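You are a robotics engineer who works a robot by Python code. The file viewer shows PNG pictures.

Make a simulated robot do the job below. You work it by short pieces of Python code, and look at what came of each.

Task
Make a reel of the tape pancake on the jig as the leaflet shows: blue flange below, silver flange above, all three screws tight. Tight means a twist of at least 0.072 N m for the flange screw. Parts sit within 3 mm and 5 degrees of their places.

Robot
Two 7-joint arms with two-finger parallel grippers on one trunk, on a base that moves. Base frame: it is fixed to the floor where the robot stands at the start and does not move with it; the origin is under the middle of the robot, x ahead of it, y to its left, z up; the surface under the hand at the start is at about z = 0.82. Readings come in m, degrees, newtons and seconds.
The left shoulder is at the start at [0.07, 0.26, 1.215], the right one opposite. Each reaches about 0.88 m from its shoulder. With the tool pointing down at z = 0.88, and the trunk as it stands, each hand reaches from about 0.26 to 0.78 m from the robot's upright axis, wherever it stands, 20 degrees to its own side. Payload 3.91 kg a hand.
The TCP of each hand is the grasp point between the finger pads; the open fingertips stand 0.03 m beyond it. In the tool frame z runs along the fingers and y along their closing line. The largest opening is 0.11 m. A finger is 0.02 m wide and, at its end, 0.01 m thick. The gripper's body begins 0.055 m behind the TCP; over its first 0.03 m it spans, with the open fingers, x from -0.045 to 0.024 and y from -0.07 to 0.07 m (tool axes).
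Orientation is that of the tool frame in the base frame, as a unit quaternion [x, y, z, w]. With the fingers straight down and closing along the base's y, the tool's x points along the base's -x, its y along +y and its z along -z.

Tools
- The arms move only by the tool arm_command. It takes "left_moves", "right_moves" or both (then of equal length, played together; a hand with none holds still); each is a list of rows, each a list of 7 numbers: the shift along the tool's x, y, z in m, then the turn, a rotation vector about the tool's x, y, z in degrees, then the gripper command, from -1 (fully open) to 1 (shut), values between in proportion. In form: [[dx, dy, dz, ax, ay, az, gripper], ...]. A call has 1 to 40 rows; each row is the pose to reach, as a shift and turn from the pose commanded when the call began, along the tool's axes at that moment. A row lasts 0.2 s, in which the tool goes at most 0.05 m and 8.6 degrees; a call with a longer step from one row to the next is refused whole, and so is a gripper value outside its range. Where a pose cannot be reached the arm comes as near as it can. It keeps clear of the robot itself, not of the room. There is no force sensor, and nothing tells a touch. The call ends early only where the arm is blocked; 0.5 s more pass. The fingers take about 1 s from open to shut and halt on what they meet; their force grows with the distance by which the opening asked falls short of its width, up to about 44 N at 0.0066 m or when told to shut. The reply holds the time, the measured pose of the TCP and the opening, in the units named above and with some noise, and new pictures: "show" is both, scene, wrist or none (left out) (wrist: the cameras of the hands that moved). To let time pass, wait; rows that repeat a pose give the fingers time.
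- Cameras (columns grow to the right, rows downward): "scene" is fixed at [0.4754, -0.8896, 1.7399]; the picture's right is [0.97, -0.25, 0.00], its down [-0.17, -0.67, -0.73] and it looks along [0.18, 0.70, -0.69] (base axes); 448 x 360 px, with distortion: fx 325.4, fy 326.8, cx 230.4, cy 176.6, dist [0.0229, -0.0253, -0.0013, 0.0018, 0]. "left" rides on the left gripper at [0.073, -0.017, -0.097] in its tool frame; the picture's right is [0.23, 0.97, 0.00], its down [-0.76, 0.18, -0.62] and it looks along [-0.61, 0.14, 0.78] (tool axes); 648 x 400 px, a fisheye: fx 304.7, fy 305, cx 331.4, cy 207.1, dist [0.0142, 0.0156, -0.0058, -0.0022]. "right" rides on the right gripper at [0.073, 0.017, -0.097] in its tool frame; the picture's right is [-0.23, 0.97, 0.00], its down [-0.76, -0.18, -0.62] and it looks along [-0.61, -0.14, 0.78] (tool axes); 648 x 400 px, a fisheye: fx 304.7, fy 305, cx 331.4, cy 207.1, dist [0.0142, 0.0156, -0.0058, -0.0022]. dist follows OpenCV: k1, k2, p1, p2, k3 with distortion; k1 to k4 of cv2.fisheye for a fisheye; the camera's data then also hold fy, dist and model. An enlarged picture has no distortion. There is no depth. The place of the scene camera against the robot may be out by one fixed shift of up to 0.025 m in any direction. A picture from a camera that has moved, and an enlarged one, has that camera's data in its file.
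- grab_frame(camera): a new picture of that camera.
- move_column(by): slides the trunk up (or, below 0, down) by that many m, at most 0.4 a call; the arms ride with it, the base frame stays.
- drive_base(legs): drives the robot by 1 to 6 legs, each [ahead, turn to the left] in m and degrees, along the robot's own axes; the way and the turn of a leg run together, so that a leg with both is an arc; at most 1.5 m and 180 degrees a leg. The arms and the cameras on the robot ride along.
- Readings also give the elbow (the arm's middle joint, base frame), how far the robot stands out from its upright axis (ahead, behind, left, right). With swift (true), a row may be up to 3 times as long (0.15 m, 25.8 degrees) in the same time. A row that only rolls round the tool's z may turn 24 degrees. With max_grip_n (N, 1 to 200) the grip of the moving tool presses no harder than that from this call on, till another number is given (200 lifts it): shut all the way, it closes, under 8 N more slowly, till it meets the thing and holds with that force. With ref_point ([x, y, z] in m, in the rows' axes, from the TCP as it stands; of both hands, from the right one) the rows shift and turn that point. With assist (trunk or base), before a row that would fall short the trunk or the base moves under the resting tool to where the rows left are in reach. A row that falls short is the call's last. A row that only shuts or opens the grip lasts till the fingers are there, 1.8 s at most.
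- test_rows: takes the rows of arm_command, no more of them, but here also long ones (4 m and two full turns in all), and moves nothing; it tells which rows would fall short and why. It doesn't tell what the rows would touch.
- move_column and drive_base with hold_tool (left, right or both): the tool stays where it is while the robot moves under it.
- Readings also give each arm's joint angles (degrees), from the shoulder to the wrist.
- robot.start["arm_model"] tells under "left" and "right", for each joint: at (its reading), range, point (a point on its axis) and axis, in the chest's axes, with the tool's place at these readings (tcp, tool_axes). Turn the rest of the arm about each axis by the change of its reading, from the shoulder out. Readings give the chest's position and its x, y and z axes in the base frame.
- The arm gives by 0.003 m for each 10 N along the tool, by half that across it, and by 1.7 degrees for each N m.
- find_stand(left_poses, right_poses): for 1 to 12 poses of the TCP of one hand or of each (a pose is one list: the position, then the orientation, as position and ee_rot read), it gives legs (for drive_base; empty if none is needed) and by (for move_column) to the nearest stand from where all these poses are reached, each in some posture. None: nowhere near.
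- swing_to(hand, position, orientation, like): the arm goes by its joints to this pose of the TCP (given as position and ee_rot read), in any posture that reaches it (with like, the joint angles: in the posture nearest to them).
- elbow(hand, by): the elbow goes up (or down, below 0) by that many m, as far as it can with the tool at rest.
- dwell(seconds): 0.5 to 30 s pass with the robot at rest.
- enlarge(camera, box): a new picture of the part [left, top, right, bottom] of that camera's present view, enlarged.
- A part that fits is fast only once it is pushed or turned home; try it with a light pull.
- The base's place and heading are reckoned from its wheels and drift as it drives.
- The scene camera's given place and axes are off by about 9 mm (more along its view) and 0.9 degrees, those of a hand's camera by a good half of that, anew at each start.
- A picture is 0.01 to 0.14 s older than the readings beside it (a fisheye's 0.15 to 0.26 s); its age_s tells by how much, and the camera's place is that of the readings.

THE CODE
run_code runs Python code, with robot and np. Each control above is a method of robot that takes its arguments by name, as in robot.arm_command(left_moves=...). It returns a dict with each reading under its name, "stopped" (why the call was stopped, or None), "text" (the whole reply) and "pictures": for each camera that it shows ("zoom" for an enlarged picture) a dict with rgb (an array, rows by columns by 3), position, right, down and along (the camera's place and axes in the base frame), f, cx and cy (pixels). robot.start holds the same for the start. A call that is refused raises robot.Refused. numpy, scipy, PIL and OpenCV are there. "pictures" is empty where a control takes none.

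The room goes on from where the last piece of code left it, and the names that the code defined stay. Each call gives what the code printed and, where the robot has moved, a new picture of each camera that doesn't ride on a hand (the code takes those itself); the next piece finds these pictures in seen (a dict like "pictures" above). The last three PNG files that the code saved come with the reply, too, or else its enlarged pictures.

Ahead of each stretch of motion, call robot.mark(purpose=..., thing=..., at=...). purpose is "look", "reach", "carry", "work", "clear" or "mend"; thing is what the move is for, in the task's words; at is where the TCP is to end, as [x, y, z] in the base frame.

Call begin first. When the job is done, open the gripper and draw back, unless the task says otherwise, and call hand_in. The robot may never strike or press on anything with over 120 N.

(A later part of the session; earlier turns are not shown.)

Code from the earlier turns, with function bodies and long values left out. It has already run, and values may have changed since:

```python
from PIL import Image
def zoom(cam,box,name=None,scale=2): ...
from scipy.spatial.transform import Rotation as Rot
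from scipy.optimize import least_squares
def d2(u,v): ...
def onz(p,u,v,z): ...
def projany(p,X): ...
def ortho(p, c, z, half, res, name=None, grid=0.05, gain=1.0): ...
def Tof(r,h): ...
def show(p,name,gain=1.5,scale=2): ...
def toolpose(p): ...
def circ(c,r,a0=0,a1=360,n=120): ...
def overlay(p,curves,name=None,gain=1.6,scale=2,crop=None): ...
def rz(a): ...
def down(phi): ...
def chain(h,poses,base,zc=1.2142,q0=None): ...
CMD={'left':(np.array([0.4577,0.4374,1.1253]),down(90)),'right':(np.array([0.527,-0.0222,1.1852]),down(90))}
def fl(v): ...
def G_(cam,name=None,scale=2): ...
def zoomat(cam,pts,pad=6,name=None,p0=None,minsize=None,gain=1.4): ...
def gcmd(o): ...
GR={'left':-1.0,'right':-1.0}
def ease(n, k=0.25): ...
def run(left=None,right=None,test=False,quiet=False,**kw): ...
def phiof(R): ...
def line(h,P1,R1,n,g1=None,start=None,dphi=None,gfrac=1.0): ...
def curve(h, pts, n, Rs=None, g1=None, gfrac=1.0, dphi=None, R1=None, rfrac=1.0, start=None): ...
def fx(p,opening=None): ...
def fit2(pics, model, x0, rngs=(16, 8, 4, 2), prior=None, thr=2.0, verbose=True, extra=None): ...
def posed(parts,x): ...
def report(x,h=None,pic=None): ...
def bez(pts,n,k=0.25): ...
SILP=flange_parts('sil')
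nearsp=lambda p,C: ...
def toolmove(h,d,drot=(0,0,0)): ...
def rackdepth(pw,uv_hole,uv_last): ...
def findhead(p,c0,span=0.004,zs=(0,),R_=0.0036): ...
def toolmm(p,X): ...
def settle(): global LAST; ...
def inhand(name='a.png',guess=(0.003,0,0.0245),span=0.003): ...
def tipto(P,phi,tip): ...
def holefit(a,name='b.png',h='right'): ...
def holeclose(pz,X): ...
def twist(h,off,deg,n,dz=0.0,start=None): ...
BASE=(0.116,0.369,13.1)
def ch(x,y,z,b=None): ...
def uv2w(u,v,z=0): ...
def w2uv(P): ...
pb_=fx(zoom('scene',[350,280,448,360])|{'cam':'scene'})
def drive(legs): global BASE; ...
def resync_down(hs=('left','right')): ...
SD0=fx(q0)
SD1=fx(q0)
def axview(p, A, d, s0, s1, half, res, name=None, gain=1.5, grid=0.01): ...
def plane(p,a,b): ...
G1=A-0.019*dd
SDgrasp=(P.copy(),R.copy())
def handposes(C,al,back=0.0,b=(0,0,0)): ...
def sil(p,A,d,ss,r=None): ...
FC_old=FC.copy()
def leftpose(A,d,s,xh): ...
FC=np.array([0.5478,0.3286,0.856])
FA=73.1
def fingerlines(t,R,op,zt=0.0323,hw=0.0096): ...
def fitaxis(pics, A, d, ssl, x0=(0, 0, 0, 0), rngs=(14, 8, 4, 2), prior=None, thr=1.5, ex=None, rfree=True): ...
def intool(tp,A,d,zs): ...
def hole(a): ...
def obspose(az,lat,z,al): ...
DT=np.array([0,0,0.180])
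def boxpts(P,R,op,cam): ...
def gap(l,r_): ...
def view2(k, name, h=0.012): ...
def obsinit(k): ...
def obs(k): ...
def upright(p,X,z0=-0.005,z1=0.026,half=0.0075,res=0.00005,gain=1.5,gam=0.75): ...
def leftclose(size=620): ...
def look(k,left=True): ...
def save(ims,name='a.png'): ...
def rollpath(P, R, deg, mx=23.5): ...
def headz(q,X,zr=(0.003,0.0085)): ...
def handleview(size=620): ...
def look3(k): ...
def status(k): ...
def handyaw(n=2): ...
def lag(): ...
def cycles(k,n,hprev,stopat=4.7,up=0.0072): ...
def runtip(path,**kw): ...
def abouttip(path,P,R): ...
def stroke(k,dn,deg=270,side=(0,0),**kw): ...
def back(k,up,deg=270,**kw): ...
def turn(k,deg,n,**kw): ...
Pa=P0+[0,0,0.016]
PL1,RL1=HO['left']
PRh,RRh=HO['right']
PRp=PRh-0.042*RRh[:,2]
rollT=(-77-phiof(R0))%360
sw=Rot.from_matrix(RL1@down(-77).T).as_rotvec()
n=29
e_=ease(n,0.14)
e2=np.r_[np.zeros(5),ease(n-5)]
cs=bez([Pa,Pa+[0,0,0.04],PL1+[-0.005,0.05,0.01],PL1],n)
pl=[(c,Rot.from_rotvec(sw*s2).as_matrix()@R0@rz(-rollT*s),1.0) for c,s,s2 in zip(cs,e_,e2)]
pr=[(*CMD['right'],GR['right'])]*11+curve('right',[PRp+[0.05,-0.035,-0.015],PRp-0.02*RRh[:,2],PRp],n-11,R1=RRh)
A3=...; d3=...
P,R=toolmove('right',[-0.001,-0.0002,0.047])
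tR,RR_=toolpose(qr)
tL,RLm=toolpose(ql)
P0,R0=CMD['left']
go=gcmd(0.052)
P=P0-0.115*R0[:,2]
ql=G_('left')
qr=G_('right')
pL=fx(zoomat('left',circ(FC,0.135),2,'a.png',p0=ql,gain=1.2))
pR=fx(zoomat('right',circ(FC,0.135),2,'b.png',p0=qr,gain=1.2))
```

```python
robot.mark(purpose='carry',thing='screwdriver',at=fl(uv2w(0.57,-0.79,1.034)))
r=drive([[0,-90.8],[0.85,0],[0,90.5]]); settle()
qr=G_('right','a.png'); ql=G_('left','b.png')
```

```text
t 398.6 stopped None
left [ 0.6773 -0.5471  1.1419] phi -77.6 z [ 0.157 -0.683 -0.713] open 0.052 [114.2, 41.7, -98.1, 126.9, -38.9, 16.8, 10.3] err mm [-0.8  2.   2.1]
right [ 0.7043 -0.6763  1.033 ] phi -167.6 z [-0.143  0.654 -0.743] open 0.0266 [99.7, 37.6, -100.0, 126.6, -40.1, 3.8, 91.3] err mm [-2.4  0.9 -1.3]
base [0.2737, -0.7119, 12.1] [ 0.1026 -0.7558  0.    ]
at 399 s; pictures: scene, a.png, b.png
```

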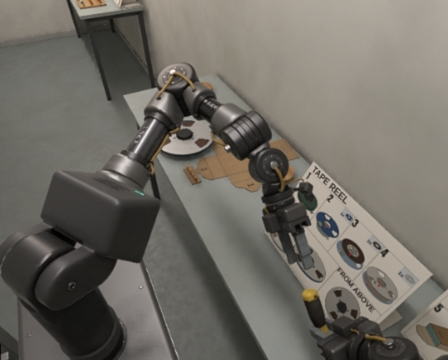

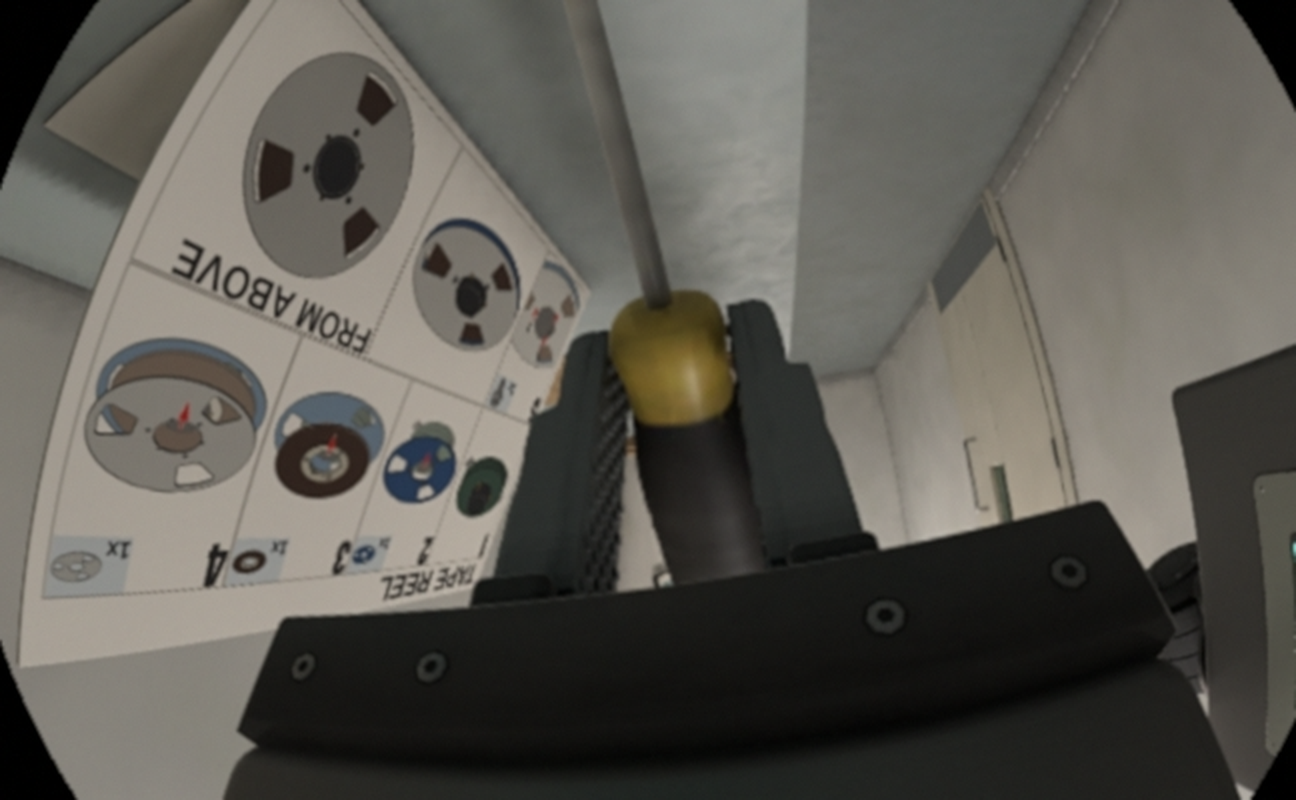

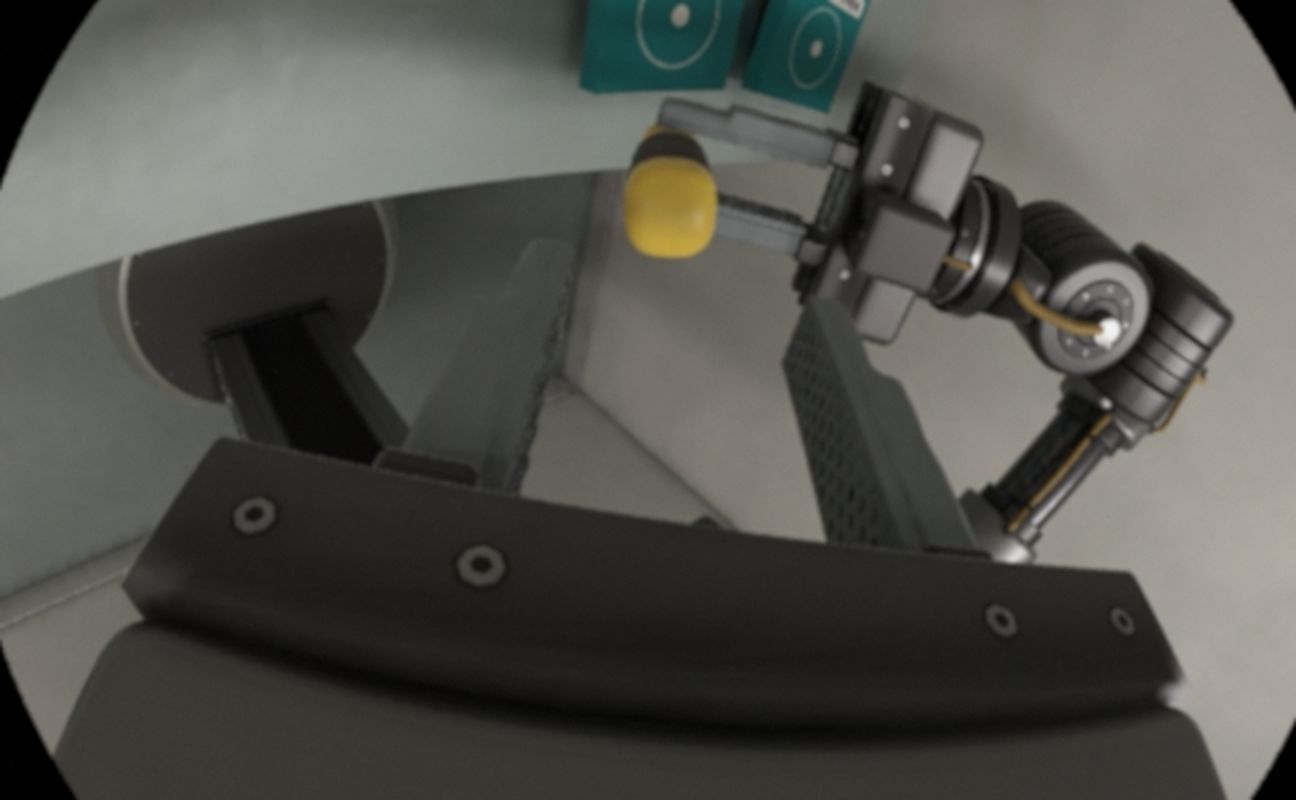

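```python
CMD['right']=Tof(LAST,'right'); CMD['left']=Tof(LAST,'left')
def onzany(p,uv,z):
    o=p['position']; x0=o+p['along']*(z-o[2])/p['along'][2] if p['along'][2]<-0.3 else o+p['along']*0.2
    s=least_squares(lambda x:projany(p,np.array([x[0],x[1],z]))-uv,x0[:2],x_scale=0.01); return np.array([*s.x,z])
for n_,uv,z in [('b1 far -v',(500,238),0.844),('b1 near -v',(786,152),0.844),('b1 far +v',(598,450),0.844),('b2 far +v',(447,101),0.844),('b2 near +v',(769,50),0.844),('l1',(643,445),0.82),('l2',(420,448),0.82)]:
    print(n_,onzany(SD0,d2(*uv),z).round(4))
pL=fx(zoom('left',[270,0,440,70])|{'cam':'left'}); show(pL,'a.png',1.4); print(np.asarray(pL['rgb']).shape)
im=np.hstack([ortho(SD0,[0.88,-0.77,0],0.844,0.17,0.0005,None,0.05,1.3),ortho(pL,[0.88,-0.77,0],0.844,0.17,0.0005,None,0.05,1.4)]); Image.fromarray(im).save('b.png')
```

```text
b1 far -v [ 0.9183 -0.8106  0.844 ]
b1 near -v [ 0.7807 -0.8563  0.844 ]
b1 far +v [ 0.8745 -0.6712  0.844 ]
b2 far +v [ 0.9375 -0.8814  0.844 ]
b2 near +v [ 0.7925 -0.9035  0.844 ]
l1 [ 0.8472 -0.6549  0.82  ]
l2 [ 1.0055 -0.6473  0.82  ]
(648, 648, 3)
at 399 s; pictures: a.png, b.png
```

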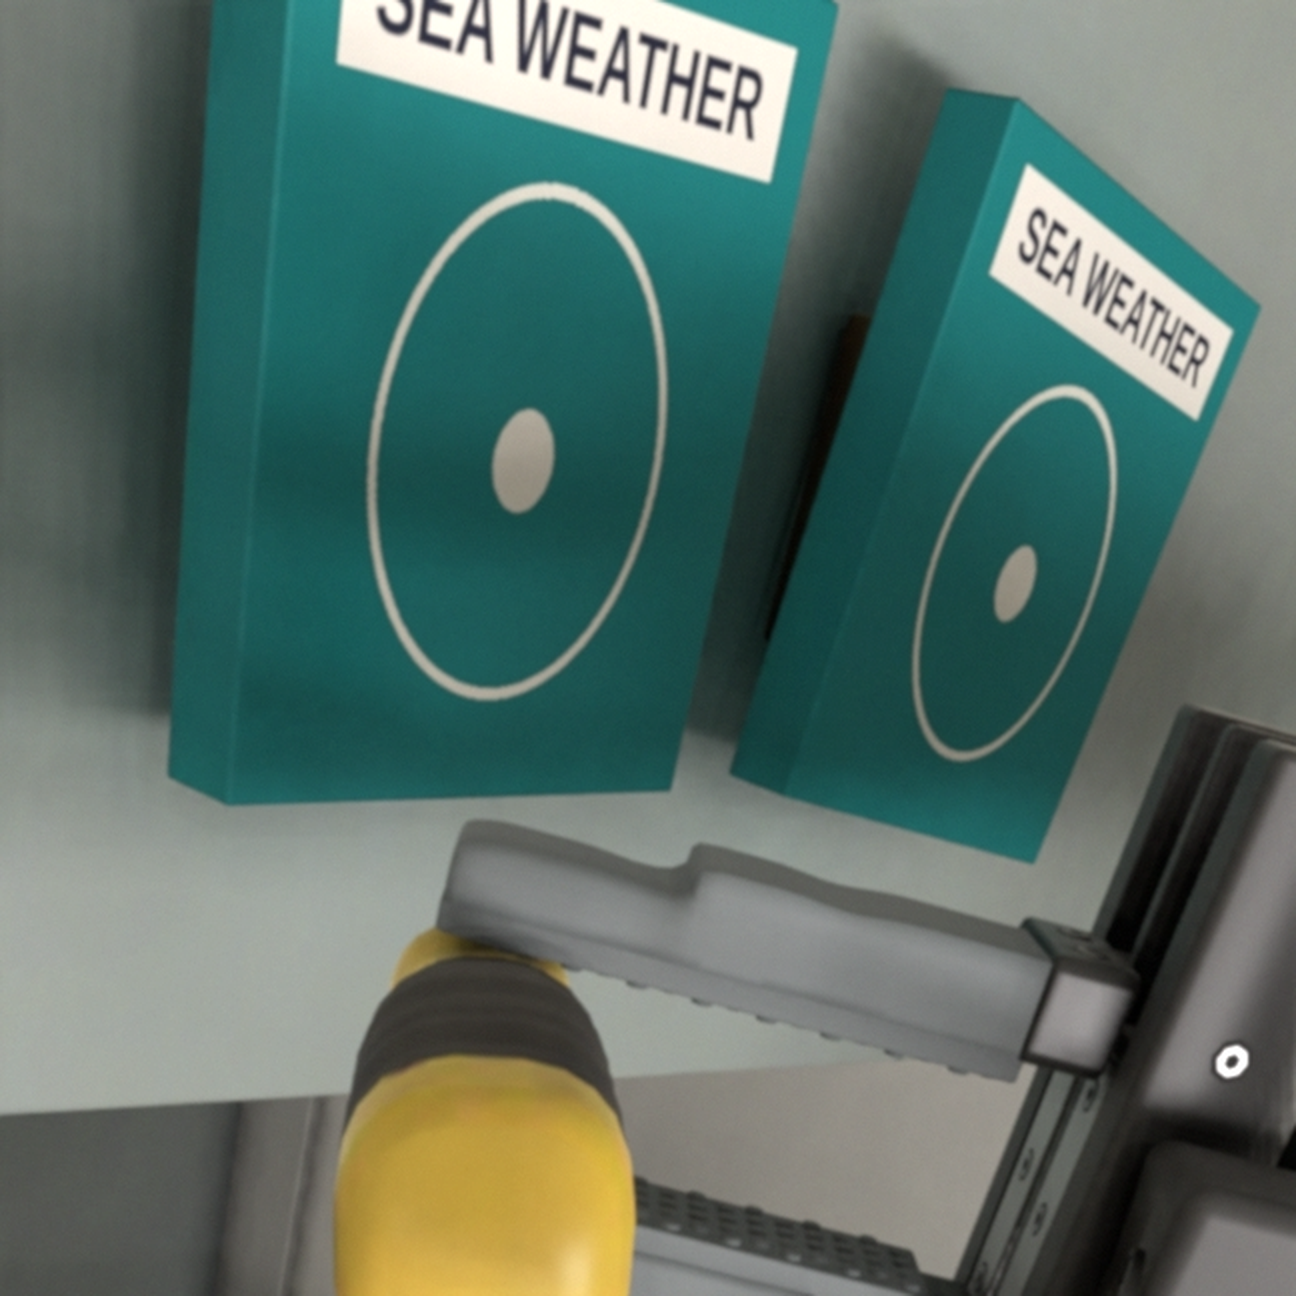

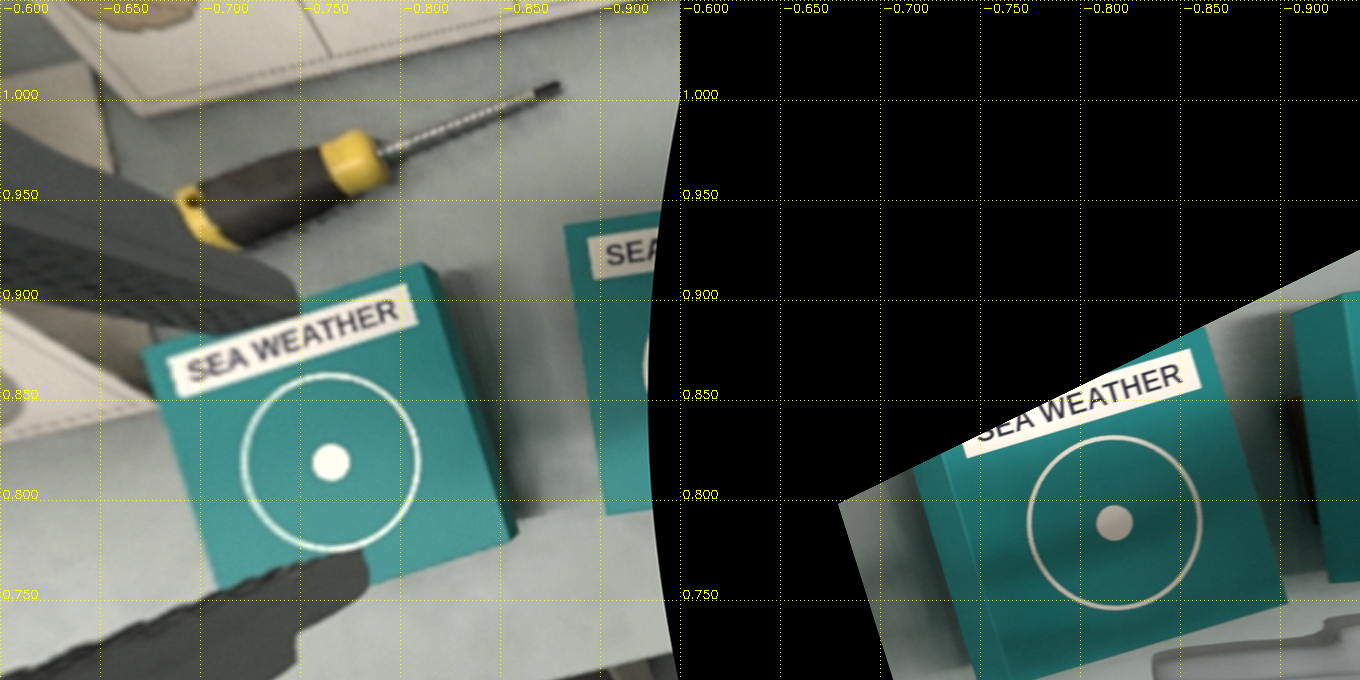

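```python
pR=fx(zoom('right',[0,0,300,160])|{'cam':'right'}); show(pR,'a.png',1.4)
qrf=fx(qr)
old=[(500,238),(786,152),(696,318),(447,101),(769,50)]; new=[(838,6),(670,790),(523,460),(1018,98),(784,793)]
def res(x):
    o=[]
    for a,b in zip(old,new):
        A_=onzany(SD0,d2(*a),x[3]); B_=onz(pL,*d2(*b),x[3]); o+=list((rz(x[2])@(A_-G1)+G1+[x[0],x[1],0]-B_)[:2])
    return np.array(o)
s=least_squares(res,[-0.03,-0.05,0,0.86],x_scale=[0.01,0.01,1,0.01]); print(s.x,(s.fun*1000).round(1))
T_=lambda X,x=s.x:rz(x[2])@(X-G1)+G1+[x[0],x[1],0]
print('leaflet back corner old->new',T_(onzany(SD0,d2(397,474),0.82)),'seen',onzany(qrf,d2(44,126),0.82))
print('grasp old',SDgrasp[0],'new',T_(SDgrasp[0]))
overlay(pR,[np.array([T_(np.array([0.8472,-0.6549,0.82])),T_(onzany(SD0,d2(397,474),0.82)),T_(np.array([1.0055,-0.6473,0.82]))])],'a.png');
```

```text
[-0.0363 -0.013  -1.0108  0.8695] [-0.7  0.   1.3 -0.5 -0.1  1.  -0.1 -0.4 -0.3 -0.2]
leaflet back corner old->new [ 0.9976 -0.6346  0.82  ] seen [ 1.0061 -0.6281  0.82  ]
grasp old [ 0.9701 -0.7701  0.8558] new [ 0.9337 -0.7831  0.8558]
at 399 s; pictures: a.png
```

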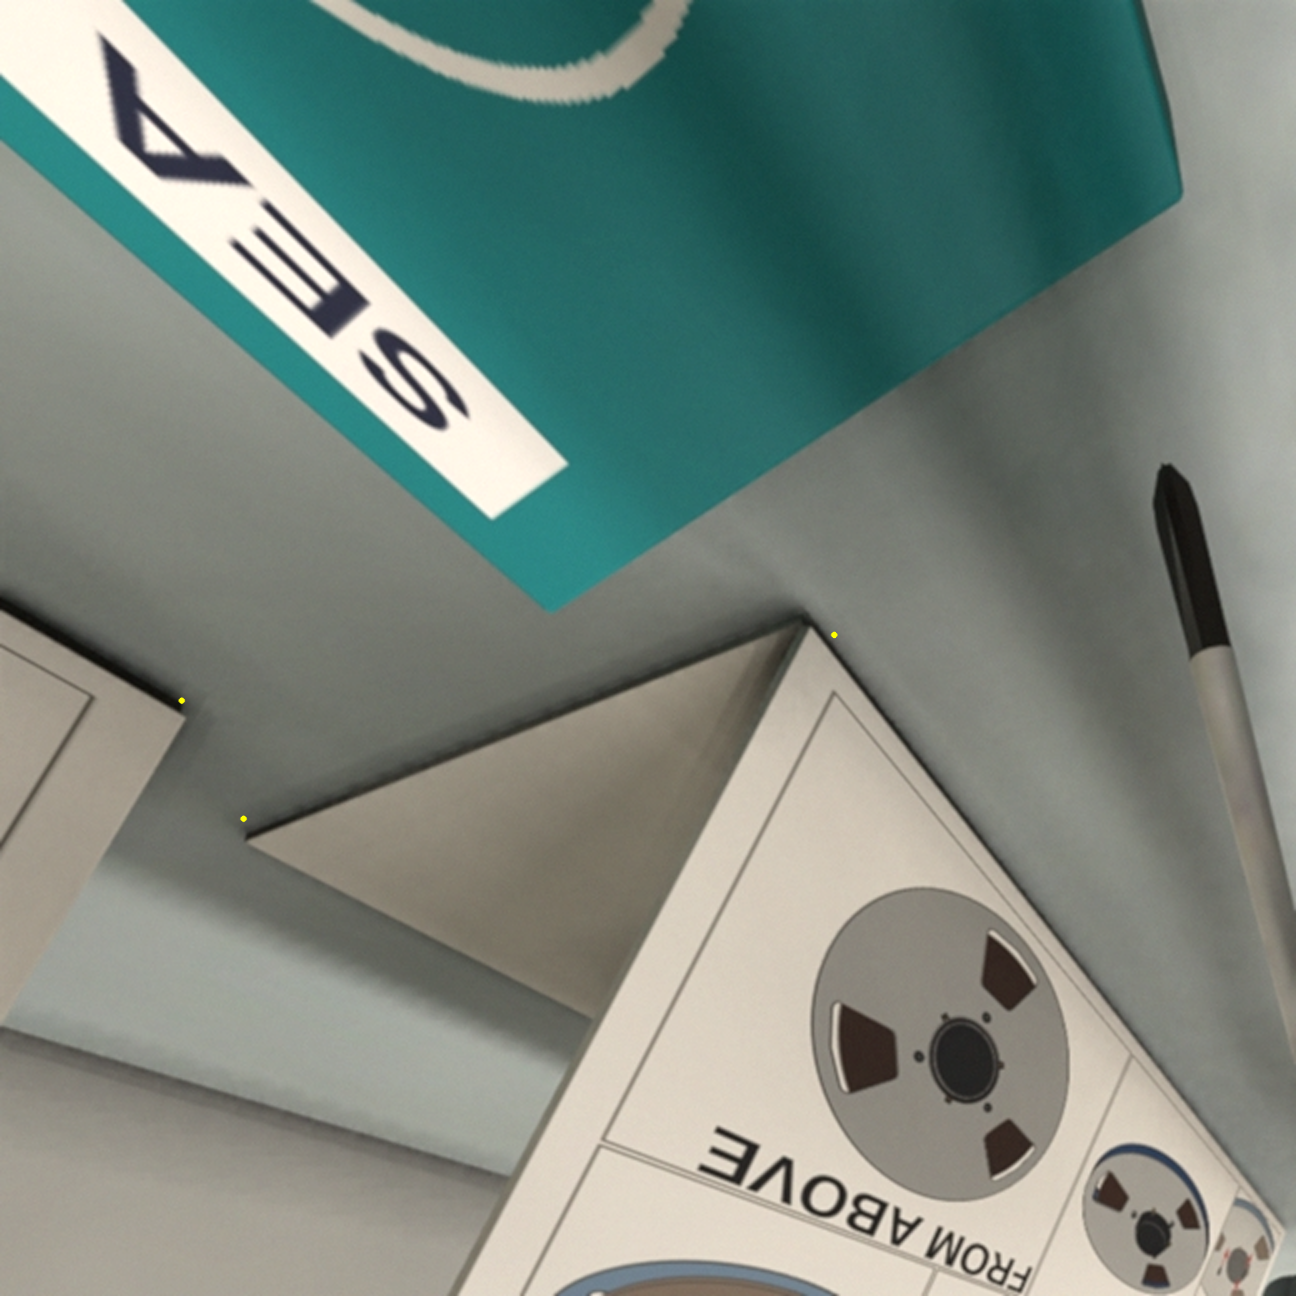

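```python
PG=T_(SDgrasp[0])+[0.001,0.001,0]; RG=down(phiof(SDgrasp[1])-1.0); Ph=PG+[0,0,0.040]
P0,R0=CMD['right']
pa=curve('right',[P0+[0.04,-0.10,0.02],Ph+[-0.025,-0.012,0.12],Ph],15,R1=RG,rfrac=0.8)
off=np.array([w2uv(T_(G1))-w2uv(G1)])[0]
for p,R,_ in pa[1::2]+pa[-1:]:
    print(w2uv(p)-off,'butt',w2uv(p+R@[-0.085,0,0.018])-off,'tip',w2uv(p+R@[0.12,0,0.03])-off,'body',w2uv(p+R@[-0.045,-0.07,-0.055])-off,gap((*CMD['left'],1),(p,R,0.5))[0])
run(right=pa,test=True)
chain('right',[('h',Ph,RG),('g',PG,RG)],BASE,q0=LAST['right_joint angles']);
```

```text
[ 0.5715 -0.8309  1.0355] butt [ 0.5715 -0.7534  1.0749] tip [ 0.5718 -0.9055  0.9368] body [ 0.6411 -0.8306  1.107 ] 103
[ 0.5921 -0.8729  1.0379] butt [ 0.5891 -0.7905  1.0653] tip [ 0.5961 -0.9612  0.9515] body [ 0.6608 -0.8597  1.1091] 133
[ 0.6328 -0.9147  1.0295] butt [ 0.6265 -0.8291  1.0432] tip [ 0.6412 -1.0156  0.9585] body [ 0.7    -0.8876  1.0981] 168
[ 0.6793 -0.9445  1.0087] butt [ 0.6698 -0.8581  1.0082] tip [ 0.6923 -1.0552  0.9551] body [ 0.7445 -0.9042  1.0725] 198
[ 0.7237 -0.9636  0.9748] butt [ 0.7114 -0.8786  0.9614] tip [ 0.7409 -1.0806  0.9383] body [ 0.7867 -0.912   1.0324] 218
[ 0.7564 -0.9718  0.9292] butt [ 0.7431 -0.8879  0.9112] tip [ 0.7752 -1.0903  0.8992] body [ 0.8185 -0.9164  0.9842] 241
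[ 0.7672 -0.972   0.8996] butt [ 0.7539 -0.8881  0.8816] tip [ 0.786  -1.0906  0.8696] body [ 0.8293 -0.9166  0.9546] 247
[ 0.7681 -0.9719  0.8958] butt [ 0.7549 -0.8879  0.8778] tip [ 0.7869 -1.0904  0.8658] body [ 0.8302 -0.9165  0.9508] 247
every row is in reach
right h          [  97.   15. -121.   67.  -65.   17.   44.] err 0.0000 elbow [ 0.78 -0.94  1.24]
right g          [  91.   14. -118.   62.  -66.   13.   41.] err 0.0000 elbow [ 0.78 -0.94  1.21]
at 399 s; pictures: scene
```

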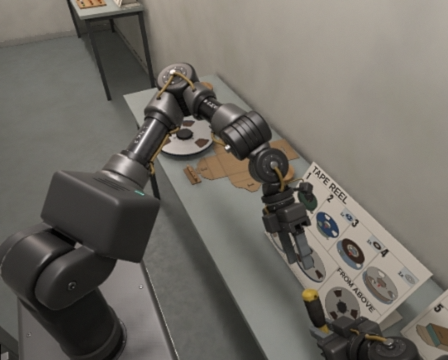

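```python
robot.mark(purpose='carry',thing='screwdriver',at=fl(Ph))
r=run(right=pa); settle()
qr=G_('right','a.png'); N1=fx(qr); t,Rt=N1['tool']
im=np.hstack([ortho(SD1,G1,0.82,0.11,0.00035,None,0.05,1.5),ortho(N1,T_(G1),0.82,0.11,0.00035,None,0.05,1.5)]); Image.fromarray(im).save('b.png')
print(SD1['tool'][0],t,phiof(SD1['tool'][1]),phiof(Rt))
pR=fx(zoomat('right',circ(t+Rt@[0,0,0.0215],0.045,n=8),4,'c.png',p0=qr))
```

```text
t 403.3 stopped None
right [ 0.9341 -0.7824  0.8977] phi -157.7 z [ 0.001  0.002 -1.   ] open 0.0265 [98.9, 14.4, -125.5, 69.0, -61.2, 19.6, 46.8] err mm [-0.6 -0.3  1.9]
[ 0.9716 -0.7713  0.9004] [ 0.9346 -0.7823  0.8984] -158.19013688502952 -157.73416783402672
at 404 s; pictures: scene, a.png, b.png, c.png
```

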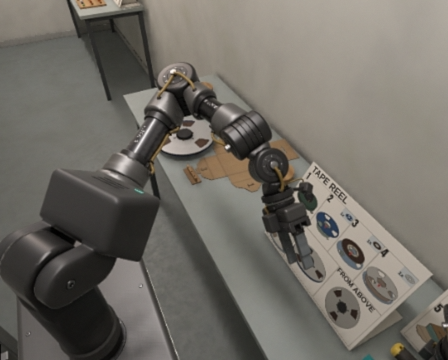

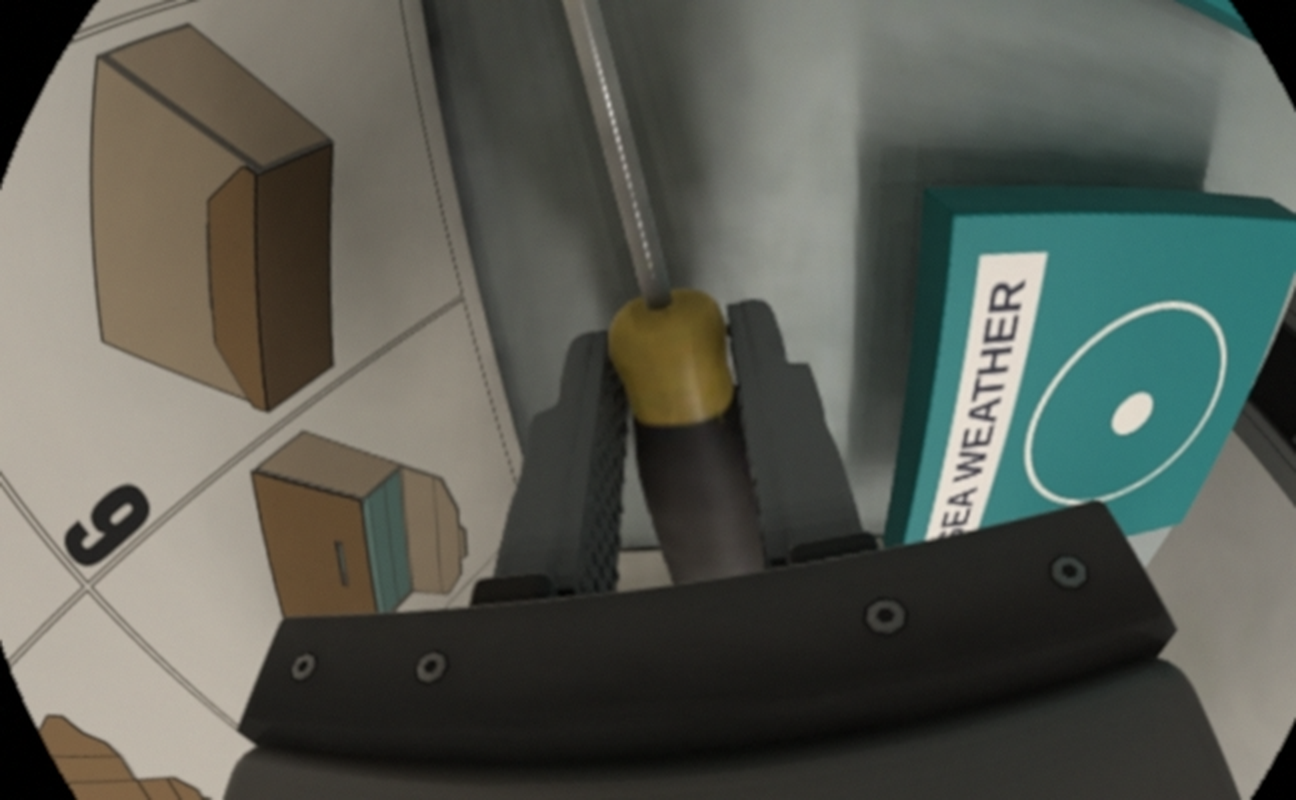

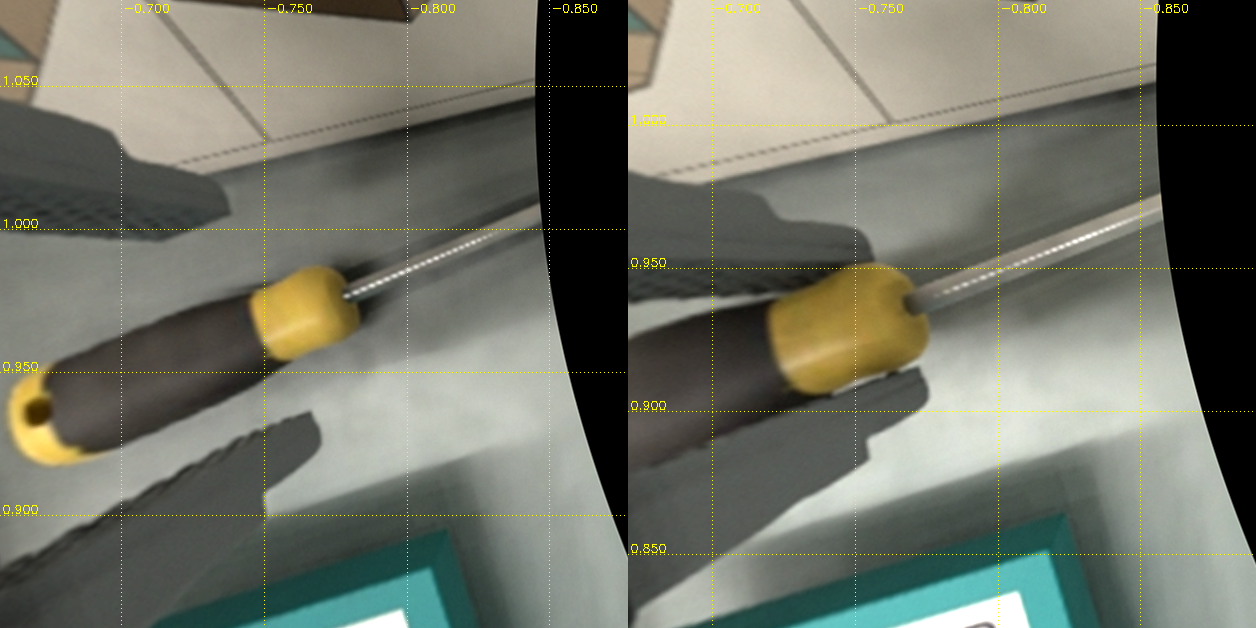

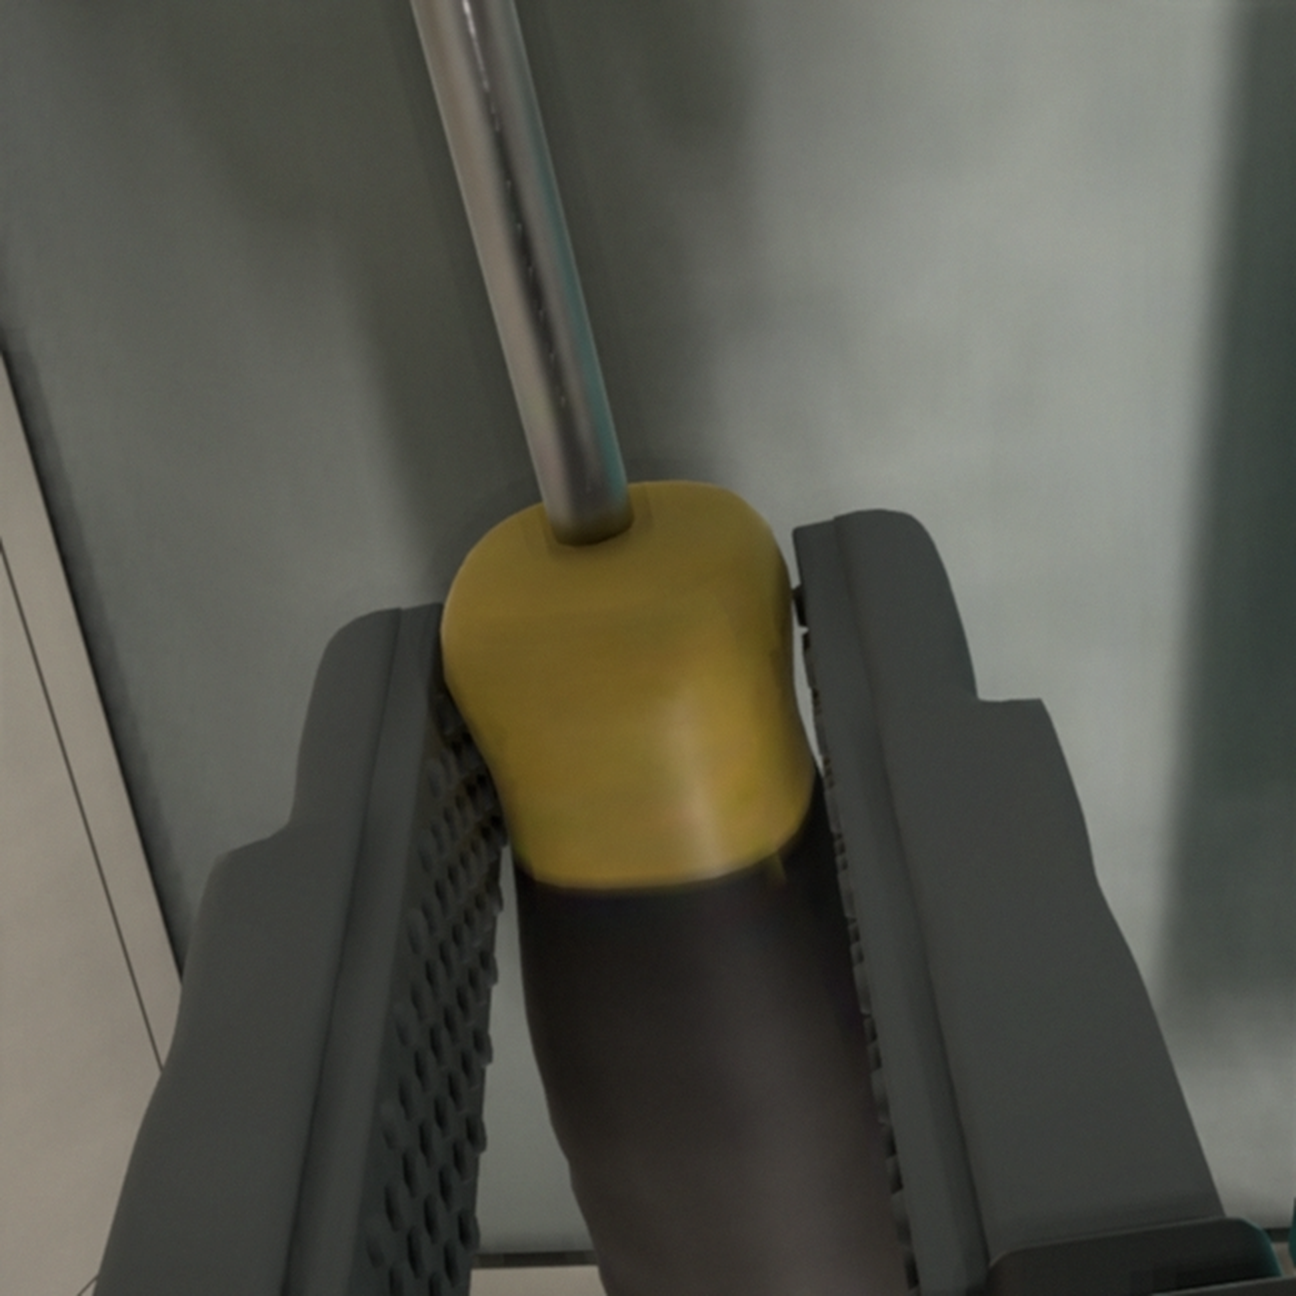

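```python
P0,R0=CMD['right']; P=P0+[0.0055,0.002,-0.0447]
robot.mark(purpose='carry',thing='screwdriver',at=fl(P))
pa=curve('right',[np.array([P[0],P[1],P0[2]-0.012]),P],8)
r=run(right=pa); settle()
qr=G_('right'); t,Rt=toolpose(qr); pR=fx(zoomat('right',circ(t+Rt@[0,0,0.0215],0.045,n=8),4,'a.png',p0=qr))
pb3=fx(zoom('scene',[350,280,448,360])|{'cam':'scene'}); show(pb3,'b.png',1.3,2)
```

```text
t 405.6 stopped None
right [ 0.9393 -0.7783  0.8541] phi -157.7 z [ 0.003  0.001 -1.   ] open 0.0265 [93.3, 12.7, -124.6, 62.4, -60.5, 17.9, 43.4] err mm [-0.9  1.8  3. ]
at 406 s; pictures: scene, a.png, b.png
```

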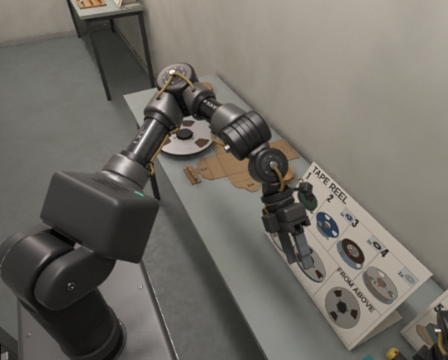

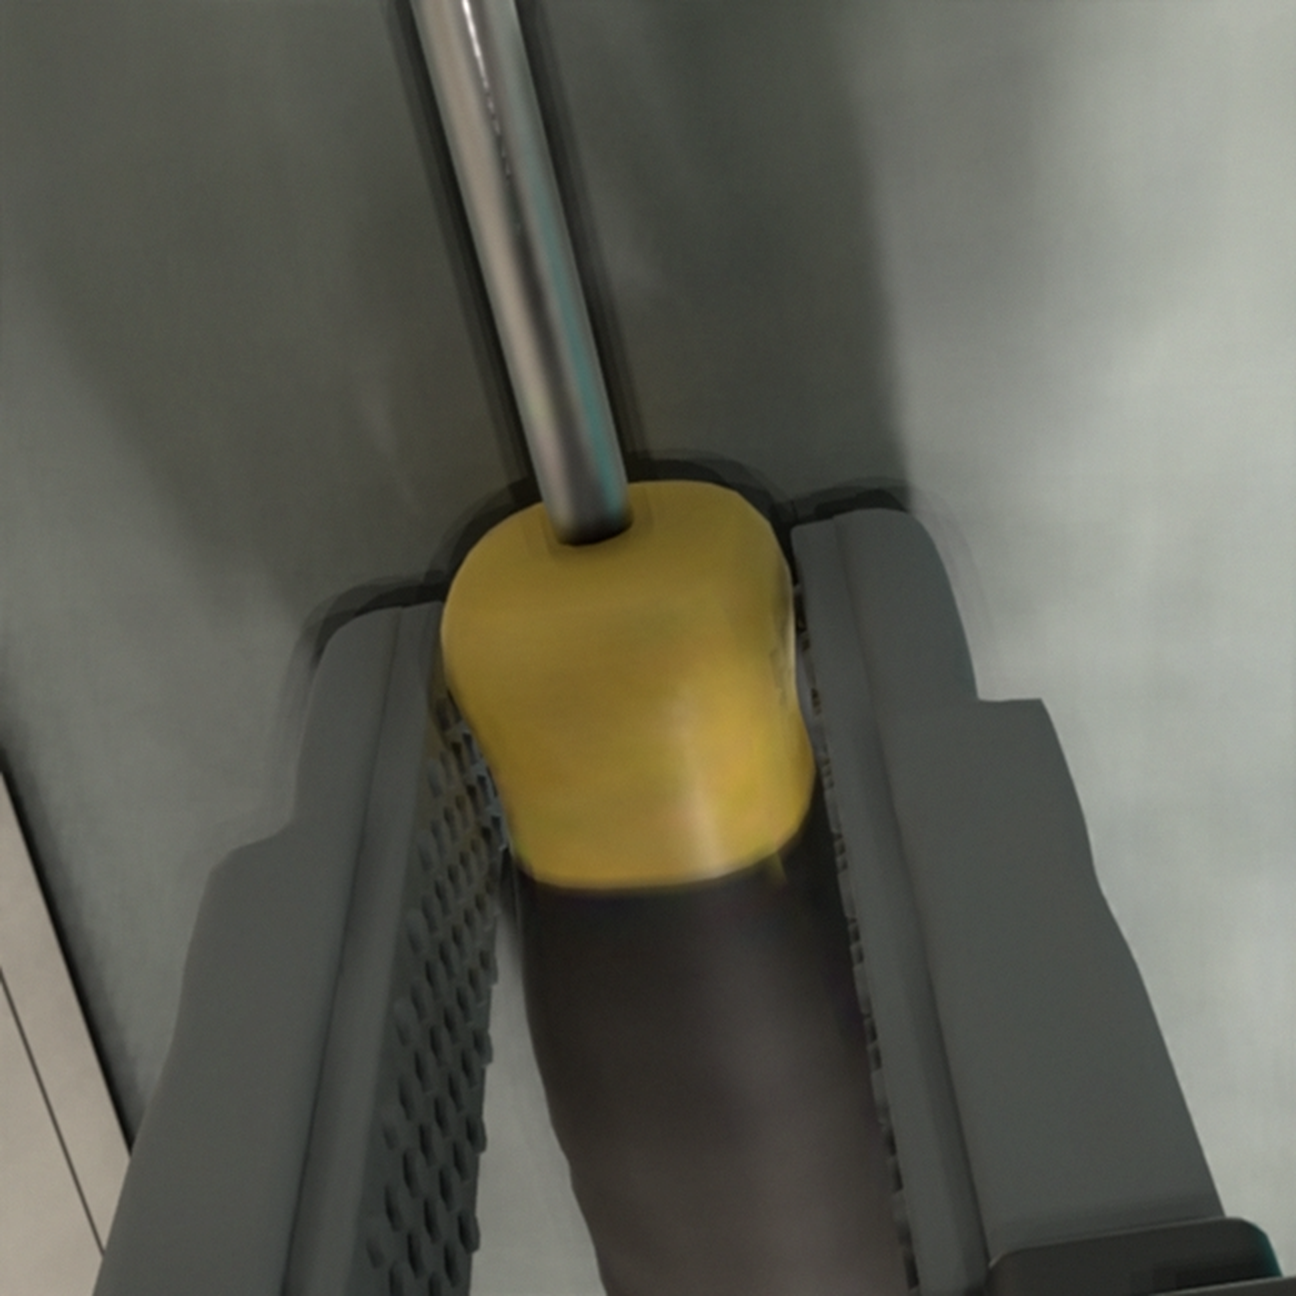

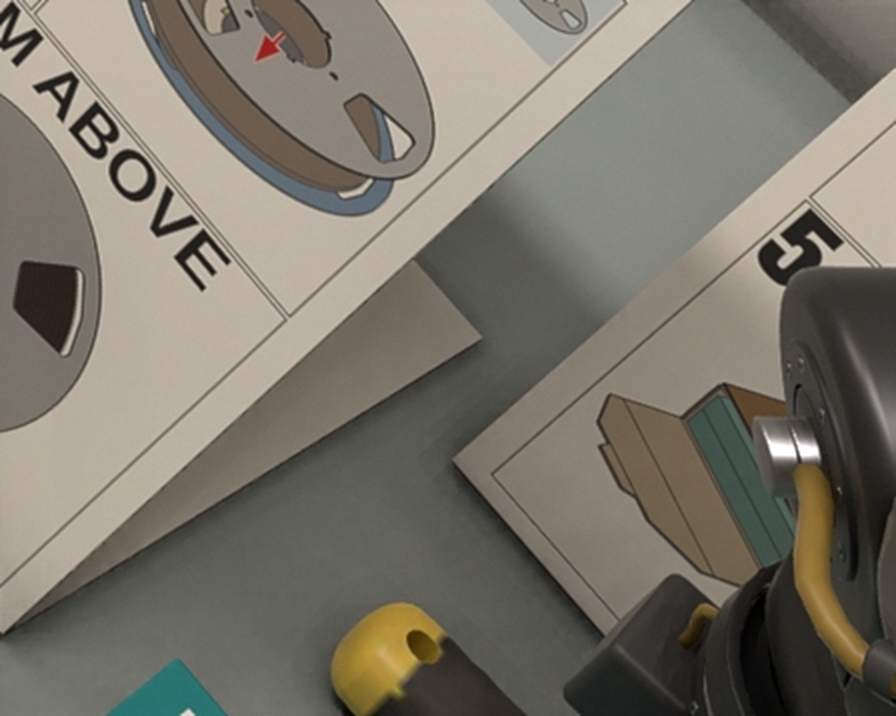

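```python
P0,R0=CMD['right']; go=gcmd(0.043); PE=ch(0.45,-0.26,1.03)
robot.mark(purpose='clear',thing='screwdriver',at=fl(PE))
pa=[(P0,R0,go)]+line('right',P0+[0,0,0.055],R0,4,start=(P0,R0,go))[:-1]
pa2=curve('right',[P0+[0,0,0.15],PE],10,start=pa[-1],g1=gcmd(0.075))
g0=go; pa2=[(p,R,g0+(gcmd(0.075)-g0)*np.clip((i-2)/6,0,1)) for i,(p,R,_) in enumerate(pa2)]
r=run(right=pa+pa2); settle()
qr=G_('right','a.png',2); N2=fx(qr)
pb3=fx(zoom('scene',[350,280,448,360])|{'cam':'scene'})
Image.fromarray(np.clip(np.hstack([np.asarray(pb_['rgb']),np.asarray(pb3['rgb'])])*1.3,0,255).astype(np.uint8)).save('b.png')
ps=zoomat('scene',circ(FC_old,0.16),4,'c.png')
```

```text
t 409.9 stopped None
right [ 0.7687 -0.8712  1.0311] phi -157.7 z [ 0.002 -0.001 -1.   ] open 0.0745 [120.4, 37.8, -116.8, 123.4, -71.0, 15.6, 72.6] err mm [0.5 0.6 1.1]
at 410 s; pictures: scene, a.png, b.png, c.png
```

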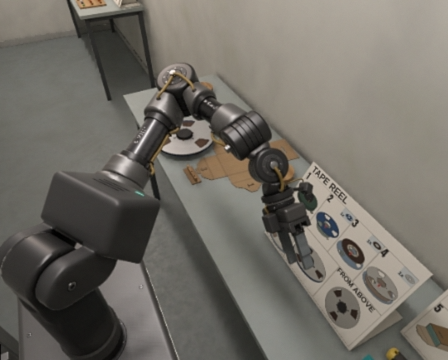

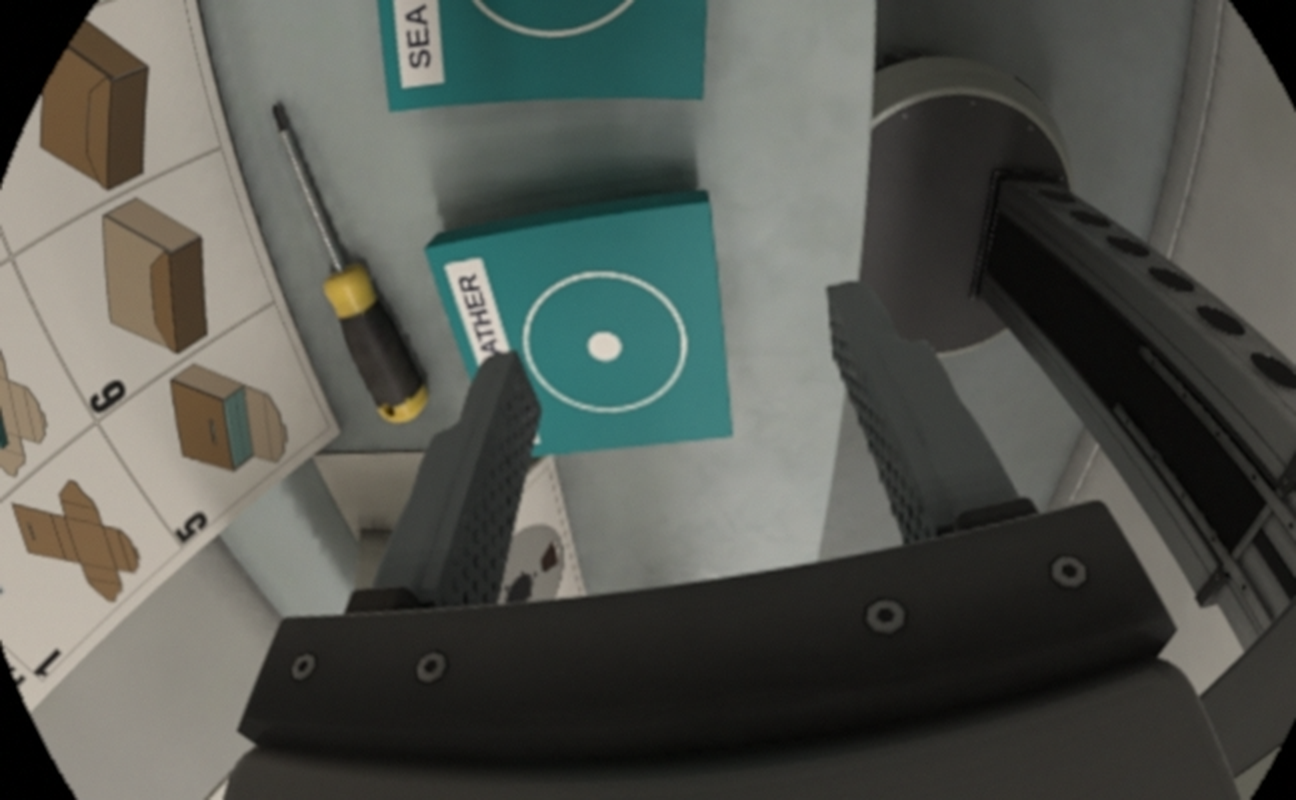

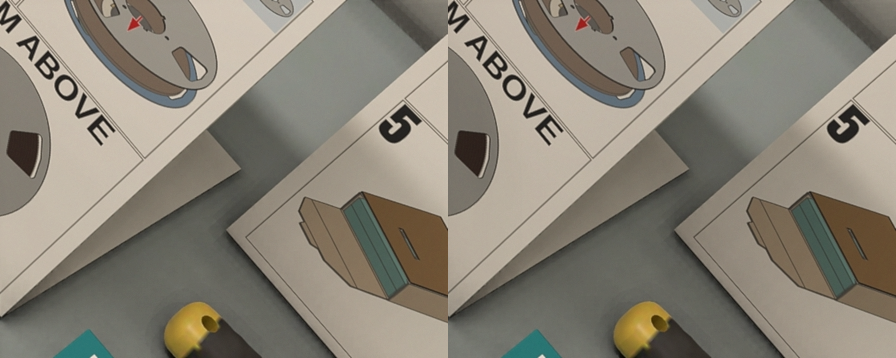

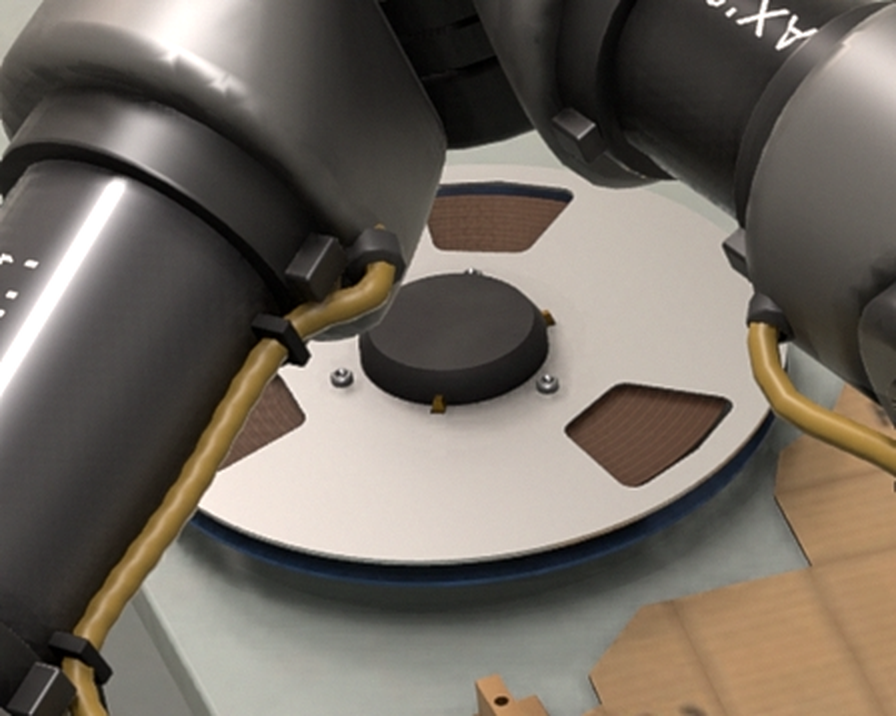

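Request:
hand_in()

```text
Handed in.
```

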